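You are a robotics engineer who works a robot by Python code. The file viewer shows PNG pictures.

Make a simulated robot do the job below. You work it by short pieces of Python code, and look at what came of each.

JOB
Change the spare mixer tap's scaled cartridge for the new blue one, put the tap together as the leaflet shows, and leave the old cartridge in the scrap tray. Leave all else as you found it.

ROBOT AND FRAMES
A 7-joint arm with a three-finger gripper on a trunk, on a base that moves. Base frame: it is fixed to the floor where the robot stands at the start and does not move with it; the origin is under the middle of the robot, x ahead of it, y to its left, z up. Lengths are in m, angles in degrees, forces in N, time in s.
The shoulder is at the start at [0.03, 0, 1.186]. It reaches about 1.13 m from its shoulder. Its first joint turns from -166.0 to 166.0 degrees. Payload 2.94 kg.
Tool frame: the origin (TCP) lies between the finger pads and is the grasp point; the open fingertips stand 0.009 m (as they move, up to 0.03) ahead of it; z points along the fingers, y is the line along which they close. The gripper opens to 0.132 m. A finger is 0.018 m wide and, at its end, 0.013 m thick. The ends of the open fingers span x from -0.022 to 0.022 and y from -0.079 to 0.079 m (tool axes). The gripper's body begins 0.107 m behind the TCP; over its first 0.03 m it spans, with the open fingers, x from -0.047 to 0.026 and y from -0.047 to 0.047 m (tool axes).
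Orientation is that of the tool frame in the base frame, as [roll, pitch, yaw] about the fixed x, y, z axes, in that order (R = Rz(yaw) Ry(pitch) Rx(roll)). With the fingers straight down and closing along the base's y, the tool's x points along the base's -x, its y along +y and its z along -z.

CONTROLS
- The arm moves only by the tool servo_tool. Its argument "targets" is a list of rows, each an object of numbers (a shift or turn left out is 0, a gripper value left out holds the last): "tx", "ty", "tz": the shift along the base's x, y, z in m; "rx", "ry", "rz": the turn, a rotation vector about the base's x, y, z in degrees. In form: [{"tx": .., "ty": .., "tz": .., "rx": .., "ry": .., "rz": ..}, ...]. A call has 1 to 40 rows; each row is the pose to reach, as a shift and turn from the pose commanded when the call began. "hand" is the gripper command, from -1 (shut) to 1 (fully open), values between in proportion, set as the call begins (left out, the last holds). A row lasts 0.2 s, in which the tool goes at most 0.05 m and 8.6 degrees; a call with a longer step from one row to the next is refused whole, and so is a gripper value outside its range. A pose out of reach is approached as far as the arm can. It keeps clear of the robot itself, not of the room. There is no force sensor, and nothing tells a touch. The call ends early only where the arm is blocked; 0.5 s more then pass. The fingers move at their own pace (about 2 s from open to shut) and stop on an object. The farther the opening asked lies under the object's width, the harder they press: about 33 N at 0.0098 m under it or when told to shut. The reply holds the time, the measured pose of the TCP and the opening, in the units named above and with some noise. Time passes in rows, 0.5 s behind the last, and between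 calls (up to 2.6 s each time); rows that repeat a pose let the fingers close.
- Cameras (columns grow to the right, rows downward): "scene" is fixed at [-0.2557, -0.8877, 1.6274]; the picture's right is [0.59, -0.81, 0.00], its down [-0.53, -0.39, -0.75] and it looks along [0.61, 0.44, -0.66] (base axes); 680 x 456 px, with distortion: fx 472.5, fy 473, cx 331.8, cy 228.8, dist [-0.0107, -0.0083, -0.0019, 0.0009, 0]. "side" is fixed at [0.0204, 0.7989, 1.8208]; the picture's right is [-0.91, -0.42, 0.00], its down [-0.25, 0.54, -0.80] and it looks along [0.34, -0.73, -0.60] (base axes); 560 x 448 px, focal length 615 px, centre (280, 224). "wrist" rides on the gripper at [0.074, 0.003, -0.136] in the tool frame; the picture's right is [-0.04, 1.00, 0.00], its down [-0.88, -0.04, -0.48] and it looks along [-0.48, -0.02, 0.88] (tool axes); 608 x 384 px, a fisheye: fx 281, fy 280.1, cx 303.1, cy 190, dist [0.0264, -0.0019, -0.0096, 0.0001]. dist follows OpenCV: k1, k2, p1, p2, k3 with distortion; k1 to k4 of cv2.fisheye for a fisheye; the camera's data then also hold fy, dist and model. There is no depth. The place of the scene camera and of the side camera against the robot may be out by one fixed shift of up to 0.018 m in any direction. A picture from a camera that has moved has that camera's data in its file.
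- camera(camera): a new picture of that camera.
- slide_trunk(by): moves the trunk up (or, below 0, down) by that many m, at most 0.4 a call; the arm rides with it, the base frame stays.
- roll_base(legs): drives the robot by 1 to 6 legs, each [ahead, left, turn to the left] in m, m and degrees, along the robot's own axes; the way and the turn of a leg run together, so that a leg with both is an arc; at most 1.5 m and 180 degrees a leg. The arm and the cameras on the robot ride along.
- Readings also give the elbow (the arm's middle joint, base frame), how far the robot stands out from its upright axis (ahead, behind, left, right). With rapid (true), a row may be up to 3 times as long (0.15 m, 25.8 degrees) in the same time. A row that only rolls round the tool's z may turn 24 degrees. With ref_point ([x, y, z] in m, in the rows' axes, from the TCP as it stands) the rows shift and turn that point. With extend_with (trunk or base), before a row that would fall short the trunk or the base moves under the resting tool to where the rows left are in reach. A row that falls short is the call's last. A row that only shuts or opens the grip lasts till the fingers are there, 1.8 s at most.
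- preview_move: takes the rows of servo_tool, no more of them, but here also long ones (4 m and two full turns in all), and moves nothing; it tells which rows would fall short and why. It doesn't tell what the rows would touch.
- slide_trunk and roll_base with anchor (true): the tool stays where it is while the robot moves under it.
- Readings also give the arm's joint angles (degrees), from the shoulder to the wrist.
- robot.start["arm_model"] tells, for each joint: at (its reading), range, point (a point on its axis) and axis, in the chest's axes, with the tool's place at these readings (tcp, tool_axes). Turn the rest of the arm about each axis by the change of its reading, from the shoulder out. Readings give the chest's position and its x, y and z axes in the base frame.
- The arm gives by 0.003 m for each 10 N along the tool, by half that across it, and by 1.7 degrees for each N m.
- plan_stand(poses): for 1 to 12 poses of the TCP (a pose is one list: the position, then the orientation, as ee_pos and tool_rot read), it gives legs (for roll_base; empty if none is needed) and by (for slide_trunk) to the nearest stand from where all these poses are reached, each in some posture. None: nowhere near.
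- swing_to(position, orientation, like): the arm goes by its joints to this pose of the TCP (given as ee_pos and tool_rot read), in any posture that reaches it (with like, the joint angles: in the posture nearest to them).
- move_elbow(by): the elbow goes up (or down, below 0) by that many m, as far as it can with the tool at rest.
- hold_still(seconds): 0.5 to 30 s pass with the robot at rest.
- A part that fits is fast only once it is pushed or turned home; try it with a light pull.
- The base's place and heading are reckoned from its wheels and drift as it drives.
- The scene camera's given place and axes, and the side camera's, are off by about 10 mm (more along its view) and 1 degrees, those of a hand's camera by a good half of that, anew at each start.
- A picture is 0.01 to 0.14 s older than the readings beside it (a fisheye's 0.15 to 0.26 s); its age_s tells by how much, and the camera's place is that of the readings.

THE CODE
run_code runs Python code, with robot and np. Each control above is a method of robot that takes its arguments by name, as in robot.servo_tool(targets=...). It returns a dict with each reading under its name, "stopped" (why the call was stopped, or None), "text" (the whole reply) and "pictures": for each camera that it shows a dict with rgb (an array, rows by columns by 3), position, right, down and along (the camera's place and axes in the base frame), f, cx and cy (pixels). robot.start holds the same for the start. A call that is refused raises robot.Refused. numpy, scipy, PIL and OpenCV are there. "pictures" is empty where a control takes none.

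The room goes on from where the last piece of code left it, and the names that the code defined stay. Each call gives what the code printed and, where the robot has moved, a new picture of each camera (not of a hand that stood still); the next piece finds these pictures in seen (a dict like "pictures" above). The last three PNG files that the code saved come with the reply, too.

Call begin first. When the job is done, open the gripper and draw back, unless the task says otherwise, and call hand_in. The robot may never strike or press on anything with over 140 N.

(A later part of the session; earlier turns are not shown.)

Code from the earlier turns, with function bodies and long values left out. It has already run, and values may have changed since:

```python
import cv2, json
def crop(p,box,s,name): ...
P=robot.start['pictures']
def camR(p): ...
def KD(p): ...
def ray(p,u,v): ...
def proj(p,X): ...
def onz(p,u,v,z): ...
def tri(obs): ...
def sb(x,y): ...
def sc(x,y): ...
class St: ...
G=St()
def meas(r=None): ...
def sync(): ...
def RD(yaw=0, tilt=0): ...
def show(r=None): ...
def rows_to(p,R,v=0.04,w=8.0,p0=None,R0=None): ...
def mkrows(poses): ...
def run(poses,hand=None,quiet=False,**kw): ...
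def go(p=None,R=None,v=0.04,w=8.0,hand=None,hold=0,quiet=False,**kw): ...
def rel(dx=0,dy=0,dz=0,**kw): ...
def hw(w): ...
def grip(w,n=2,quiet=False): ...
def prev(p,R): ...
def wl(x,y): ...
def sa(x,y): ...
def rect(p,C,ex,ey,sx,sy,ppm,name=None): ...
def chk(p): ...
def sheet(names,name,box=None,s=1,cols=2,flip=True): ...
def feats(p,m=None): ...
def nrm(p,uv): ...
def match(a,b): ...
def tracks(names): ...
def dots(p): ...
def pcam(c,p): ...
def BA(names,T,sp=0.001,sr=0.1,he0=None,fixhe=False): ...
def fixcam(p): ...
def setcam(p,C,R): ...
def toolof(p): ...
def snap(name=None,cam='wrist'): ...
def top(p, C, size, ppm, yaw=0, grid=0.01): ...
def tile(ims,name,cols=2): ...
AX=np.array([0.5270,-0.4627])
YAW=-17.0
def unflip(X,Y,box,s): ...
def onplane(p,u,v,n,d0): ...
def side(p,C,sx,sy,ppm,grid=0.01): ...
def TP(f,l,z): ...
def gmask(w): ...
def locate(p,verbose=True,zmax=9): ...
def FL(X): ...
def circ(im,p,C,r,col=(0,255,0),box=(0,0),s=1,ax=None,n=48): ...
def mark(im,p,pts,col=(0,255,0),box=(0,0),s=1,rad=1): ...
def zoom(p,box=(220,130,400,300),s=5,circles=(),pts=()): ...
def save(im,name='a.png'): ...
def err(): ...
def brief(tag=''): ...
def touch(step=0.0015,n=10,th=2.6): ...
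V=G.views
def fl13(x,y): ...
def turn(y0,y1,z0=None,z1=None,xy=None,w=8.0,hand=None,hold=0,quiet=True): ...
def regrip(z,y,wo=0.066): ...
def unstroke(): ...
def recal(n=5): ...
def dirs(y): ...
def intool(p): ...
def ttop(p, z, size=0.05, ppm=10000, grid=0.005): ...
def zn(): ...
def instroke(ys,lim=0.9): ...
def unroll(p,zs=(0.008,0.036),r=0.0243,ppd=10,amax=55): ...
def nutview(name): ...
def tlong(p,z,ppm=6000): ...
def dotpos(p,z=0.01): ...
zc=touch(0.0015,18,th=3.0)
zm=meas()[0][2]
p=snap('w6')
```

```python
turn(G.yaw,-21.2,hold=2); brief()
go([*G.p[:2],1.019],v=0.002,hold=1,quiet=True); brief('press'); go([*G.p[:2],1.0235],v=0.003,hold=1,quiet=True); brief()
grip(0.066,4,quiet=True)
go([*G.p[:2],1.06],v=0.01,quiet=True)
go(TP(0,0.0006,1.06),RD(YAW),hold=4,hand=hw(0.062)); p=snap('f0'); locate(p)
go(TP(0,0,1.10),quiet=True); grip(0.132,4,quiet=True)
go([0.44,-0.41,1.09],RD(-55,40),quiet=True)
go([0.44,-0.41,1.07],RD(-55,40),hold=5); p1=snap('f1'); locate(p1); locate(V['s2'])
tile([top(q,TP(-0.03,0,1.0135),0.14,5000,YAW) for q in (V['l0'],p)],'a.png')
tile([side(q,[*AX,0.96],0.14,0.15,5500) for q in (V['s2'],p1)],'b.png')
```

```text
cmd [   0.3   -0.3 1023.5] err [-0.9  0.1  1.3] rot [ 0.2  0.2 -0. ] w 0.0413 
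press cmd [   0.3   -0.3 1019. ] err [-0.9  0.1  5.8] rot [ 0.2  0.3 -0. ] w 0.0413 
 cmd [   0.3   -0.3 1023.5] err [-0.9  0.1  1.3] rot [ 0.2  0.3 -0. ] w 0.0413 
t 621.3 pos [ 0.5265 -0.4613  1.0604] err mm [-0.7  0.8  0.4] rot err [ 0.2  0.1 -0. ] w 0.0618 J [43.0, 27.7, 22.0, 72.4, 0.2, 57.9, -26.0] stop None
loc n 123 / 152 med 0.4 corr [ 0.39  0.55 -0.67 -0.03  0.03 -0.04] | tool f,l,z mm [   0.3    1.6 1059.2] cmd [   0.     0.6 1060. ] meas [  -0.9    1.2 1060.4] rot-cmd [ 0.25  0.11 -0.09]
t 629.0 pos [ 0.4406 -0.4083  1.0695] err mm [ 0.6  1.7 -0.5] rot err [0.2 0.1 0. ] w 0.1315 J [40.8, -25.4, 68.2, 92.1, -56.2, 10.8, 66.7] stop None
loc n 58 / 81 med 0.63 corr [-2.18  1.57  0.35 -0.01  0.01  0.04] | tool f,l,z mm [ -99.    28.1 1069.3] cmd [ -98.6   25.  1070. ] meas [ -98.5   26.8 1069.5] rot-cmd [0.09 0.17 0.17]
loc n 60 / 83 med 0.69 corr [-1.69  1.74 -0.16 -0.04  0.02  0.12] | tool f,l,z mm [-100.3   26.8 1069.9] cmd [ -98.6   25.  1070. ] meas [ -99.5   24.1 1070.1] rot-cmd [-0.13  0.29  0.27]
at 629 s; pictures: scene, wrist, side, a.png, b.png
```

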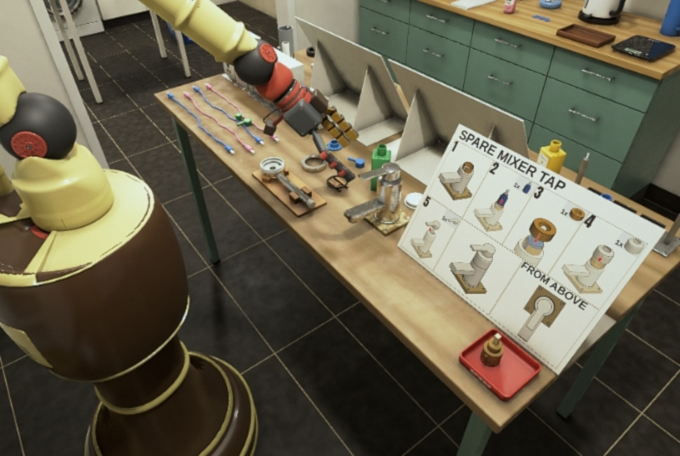

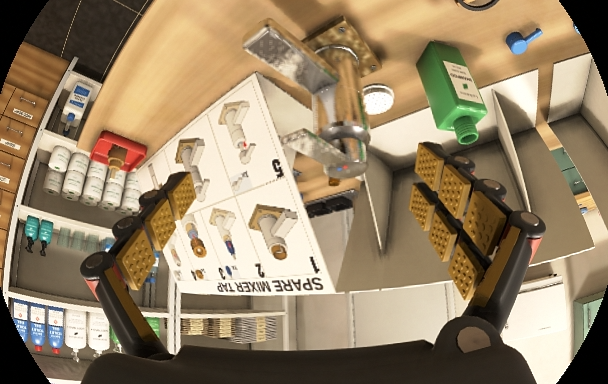

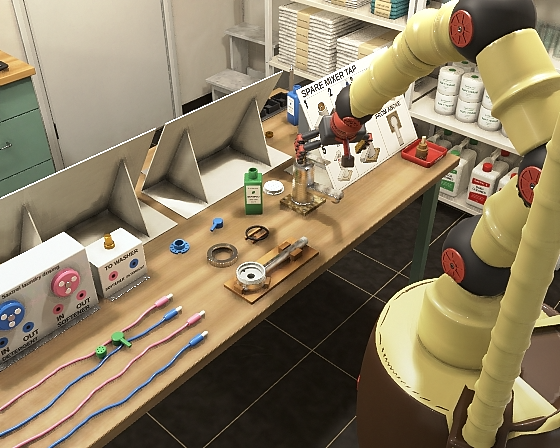

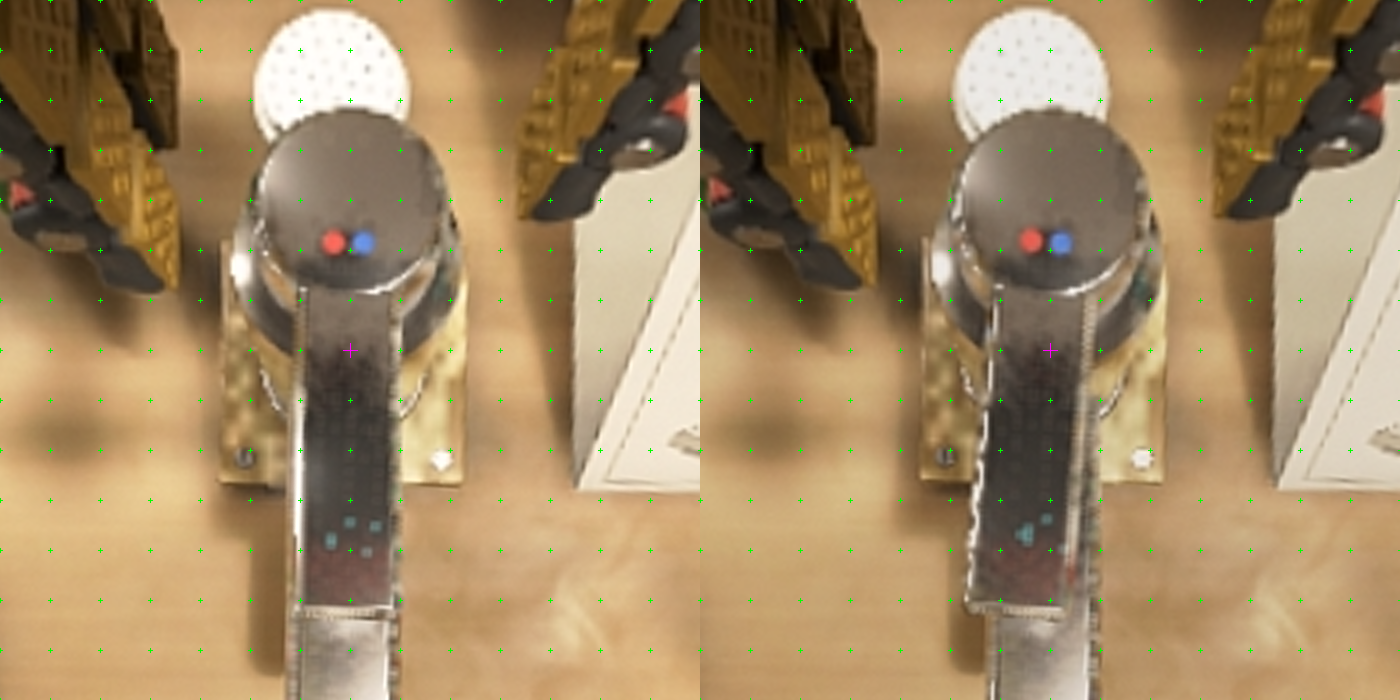

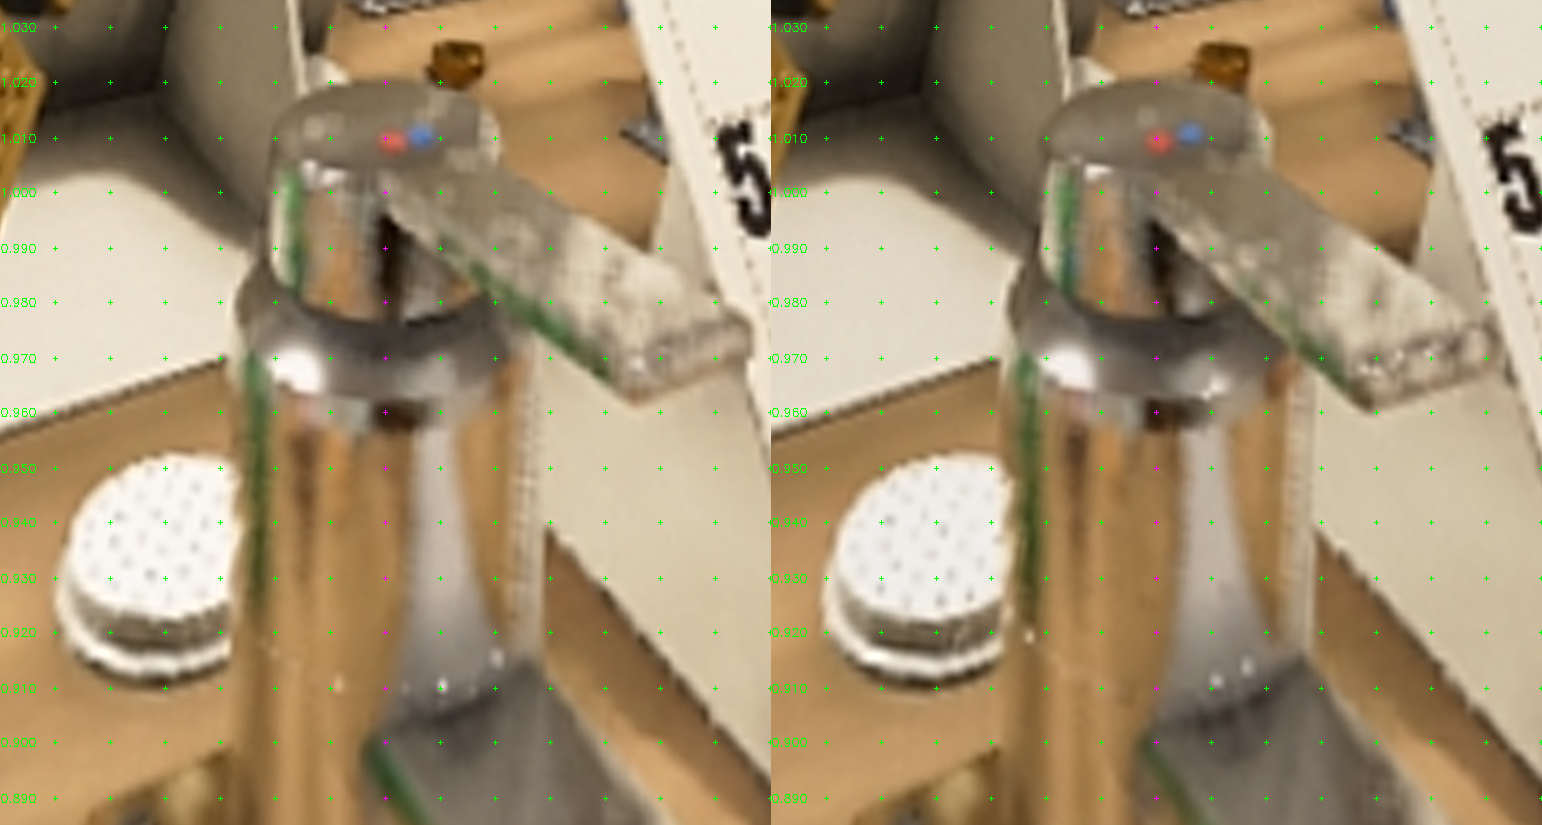

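```python
go([0.40,-0.42,1.17],RD(-30,15),quiet=True)
go([0.2083,-0.4537,1.2267],RD(0),hold=4,hand=1)
G.last=robot.hold_still(seconds=2)
for c,nm,s in (('scene','a.png',1.2),('side','b.png',1.4)):
    q=robot.camera(camera=c)['pictures'][c]['rgb']; a=P[c]['rgb']
    d=np.abs(cv2.GaussianBlur(q.astype(float),(0,0),1)*a.mean()/q.mean()-cv2.GaussianBlur(a.astype(float),(0,0),1)).max(2)
    d=np.repeat(np.clip(d*4,0,255).astype(np.uint8)[...,None],3,2)
    tile([cv2.resize(x,None,fx=s,fy=s,interpolation=cv2.INTER_CUBIC) for x in (q,d)],nm)
```

```text
t 633.0 pos [ 0.2067 -0.4538  1.2243] err mm [-1.6 -0.1 -2.4] rot err [0.3 0.1 0.2] w 0.1315 J [68.9, 3.4, 7.9, 105.3, -0.1, 63.6, -68.9] stop None
at 635 s; pictures: scene, wrist, side, a.png, b.png
```

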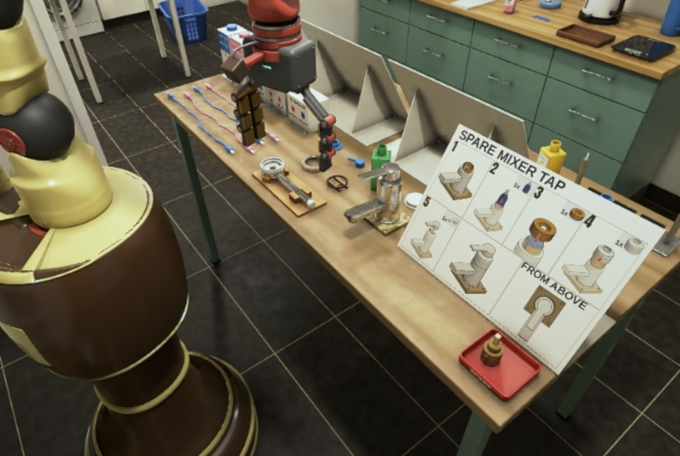

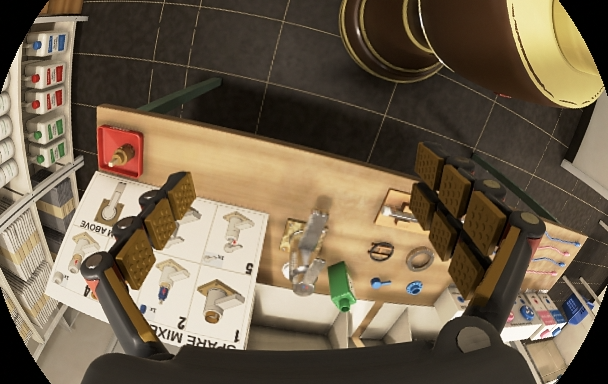

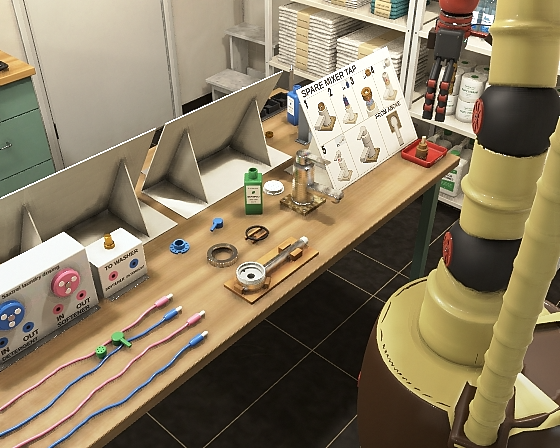

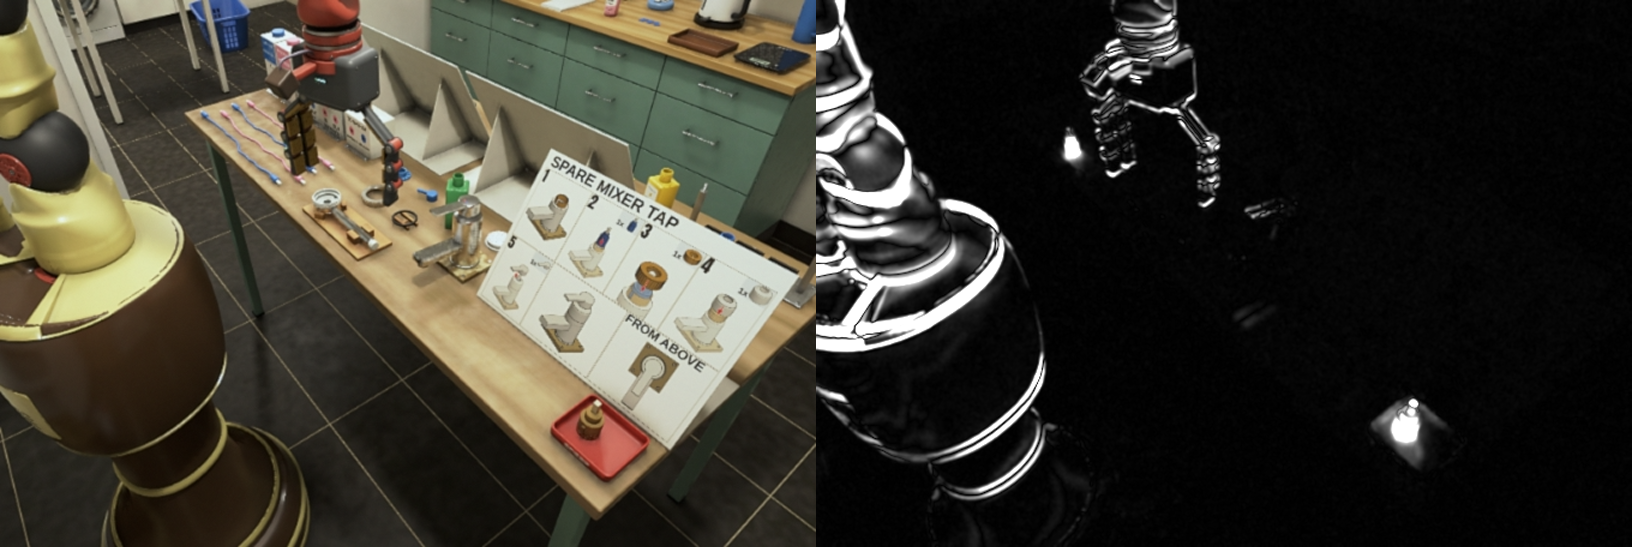

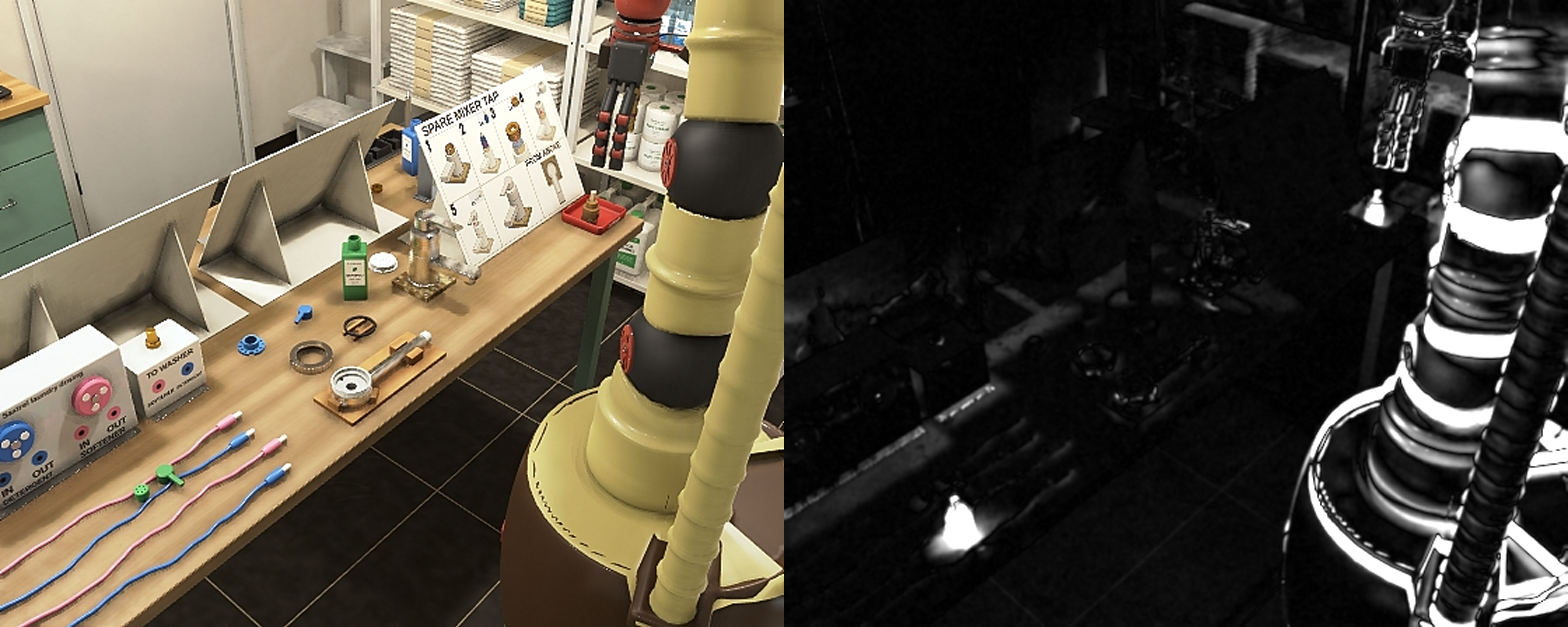

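Request:
hand_in()

```text
Handed in.
```

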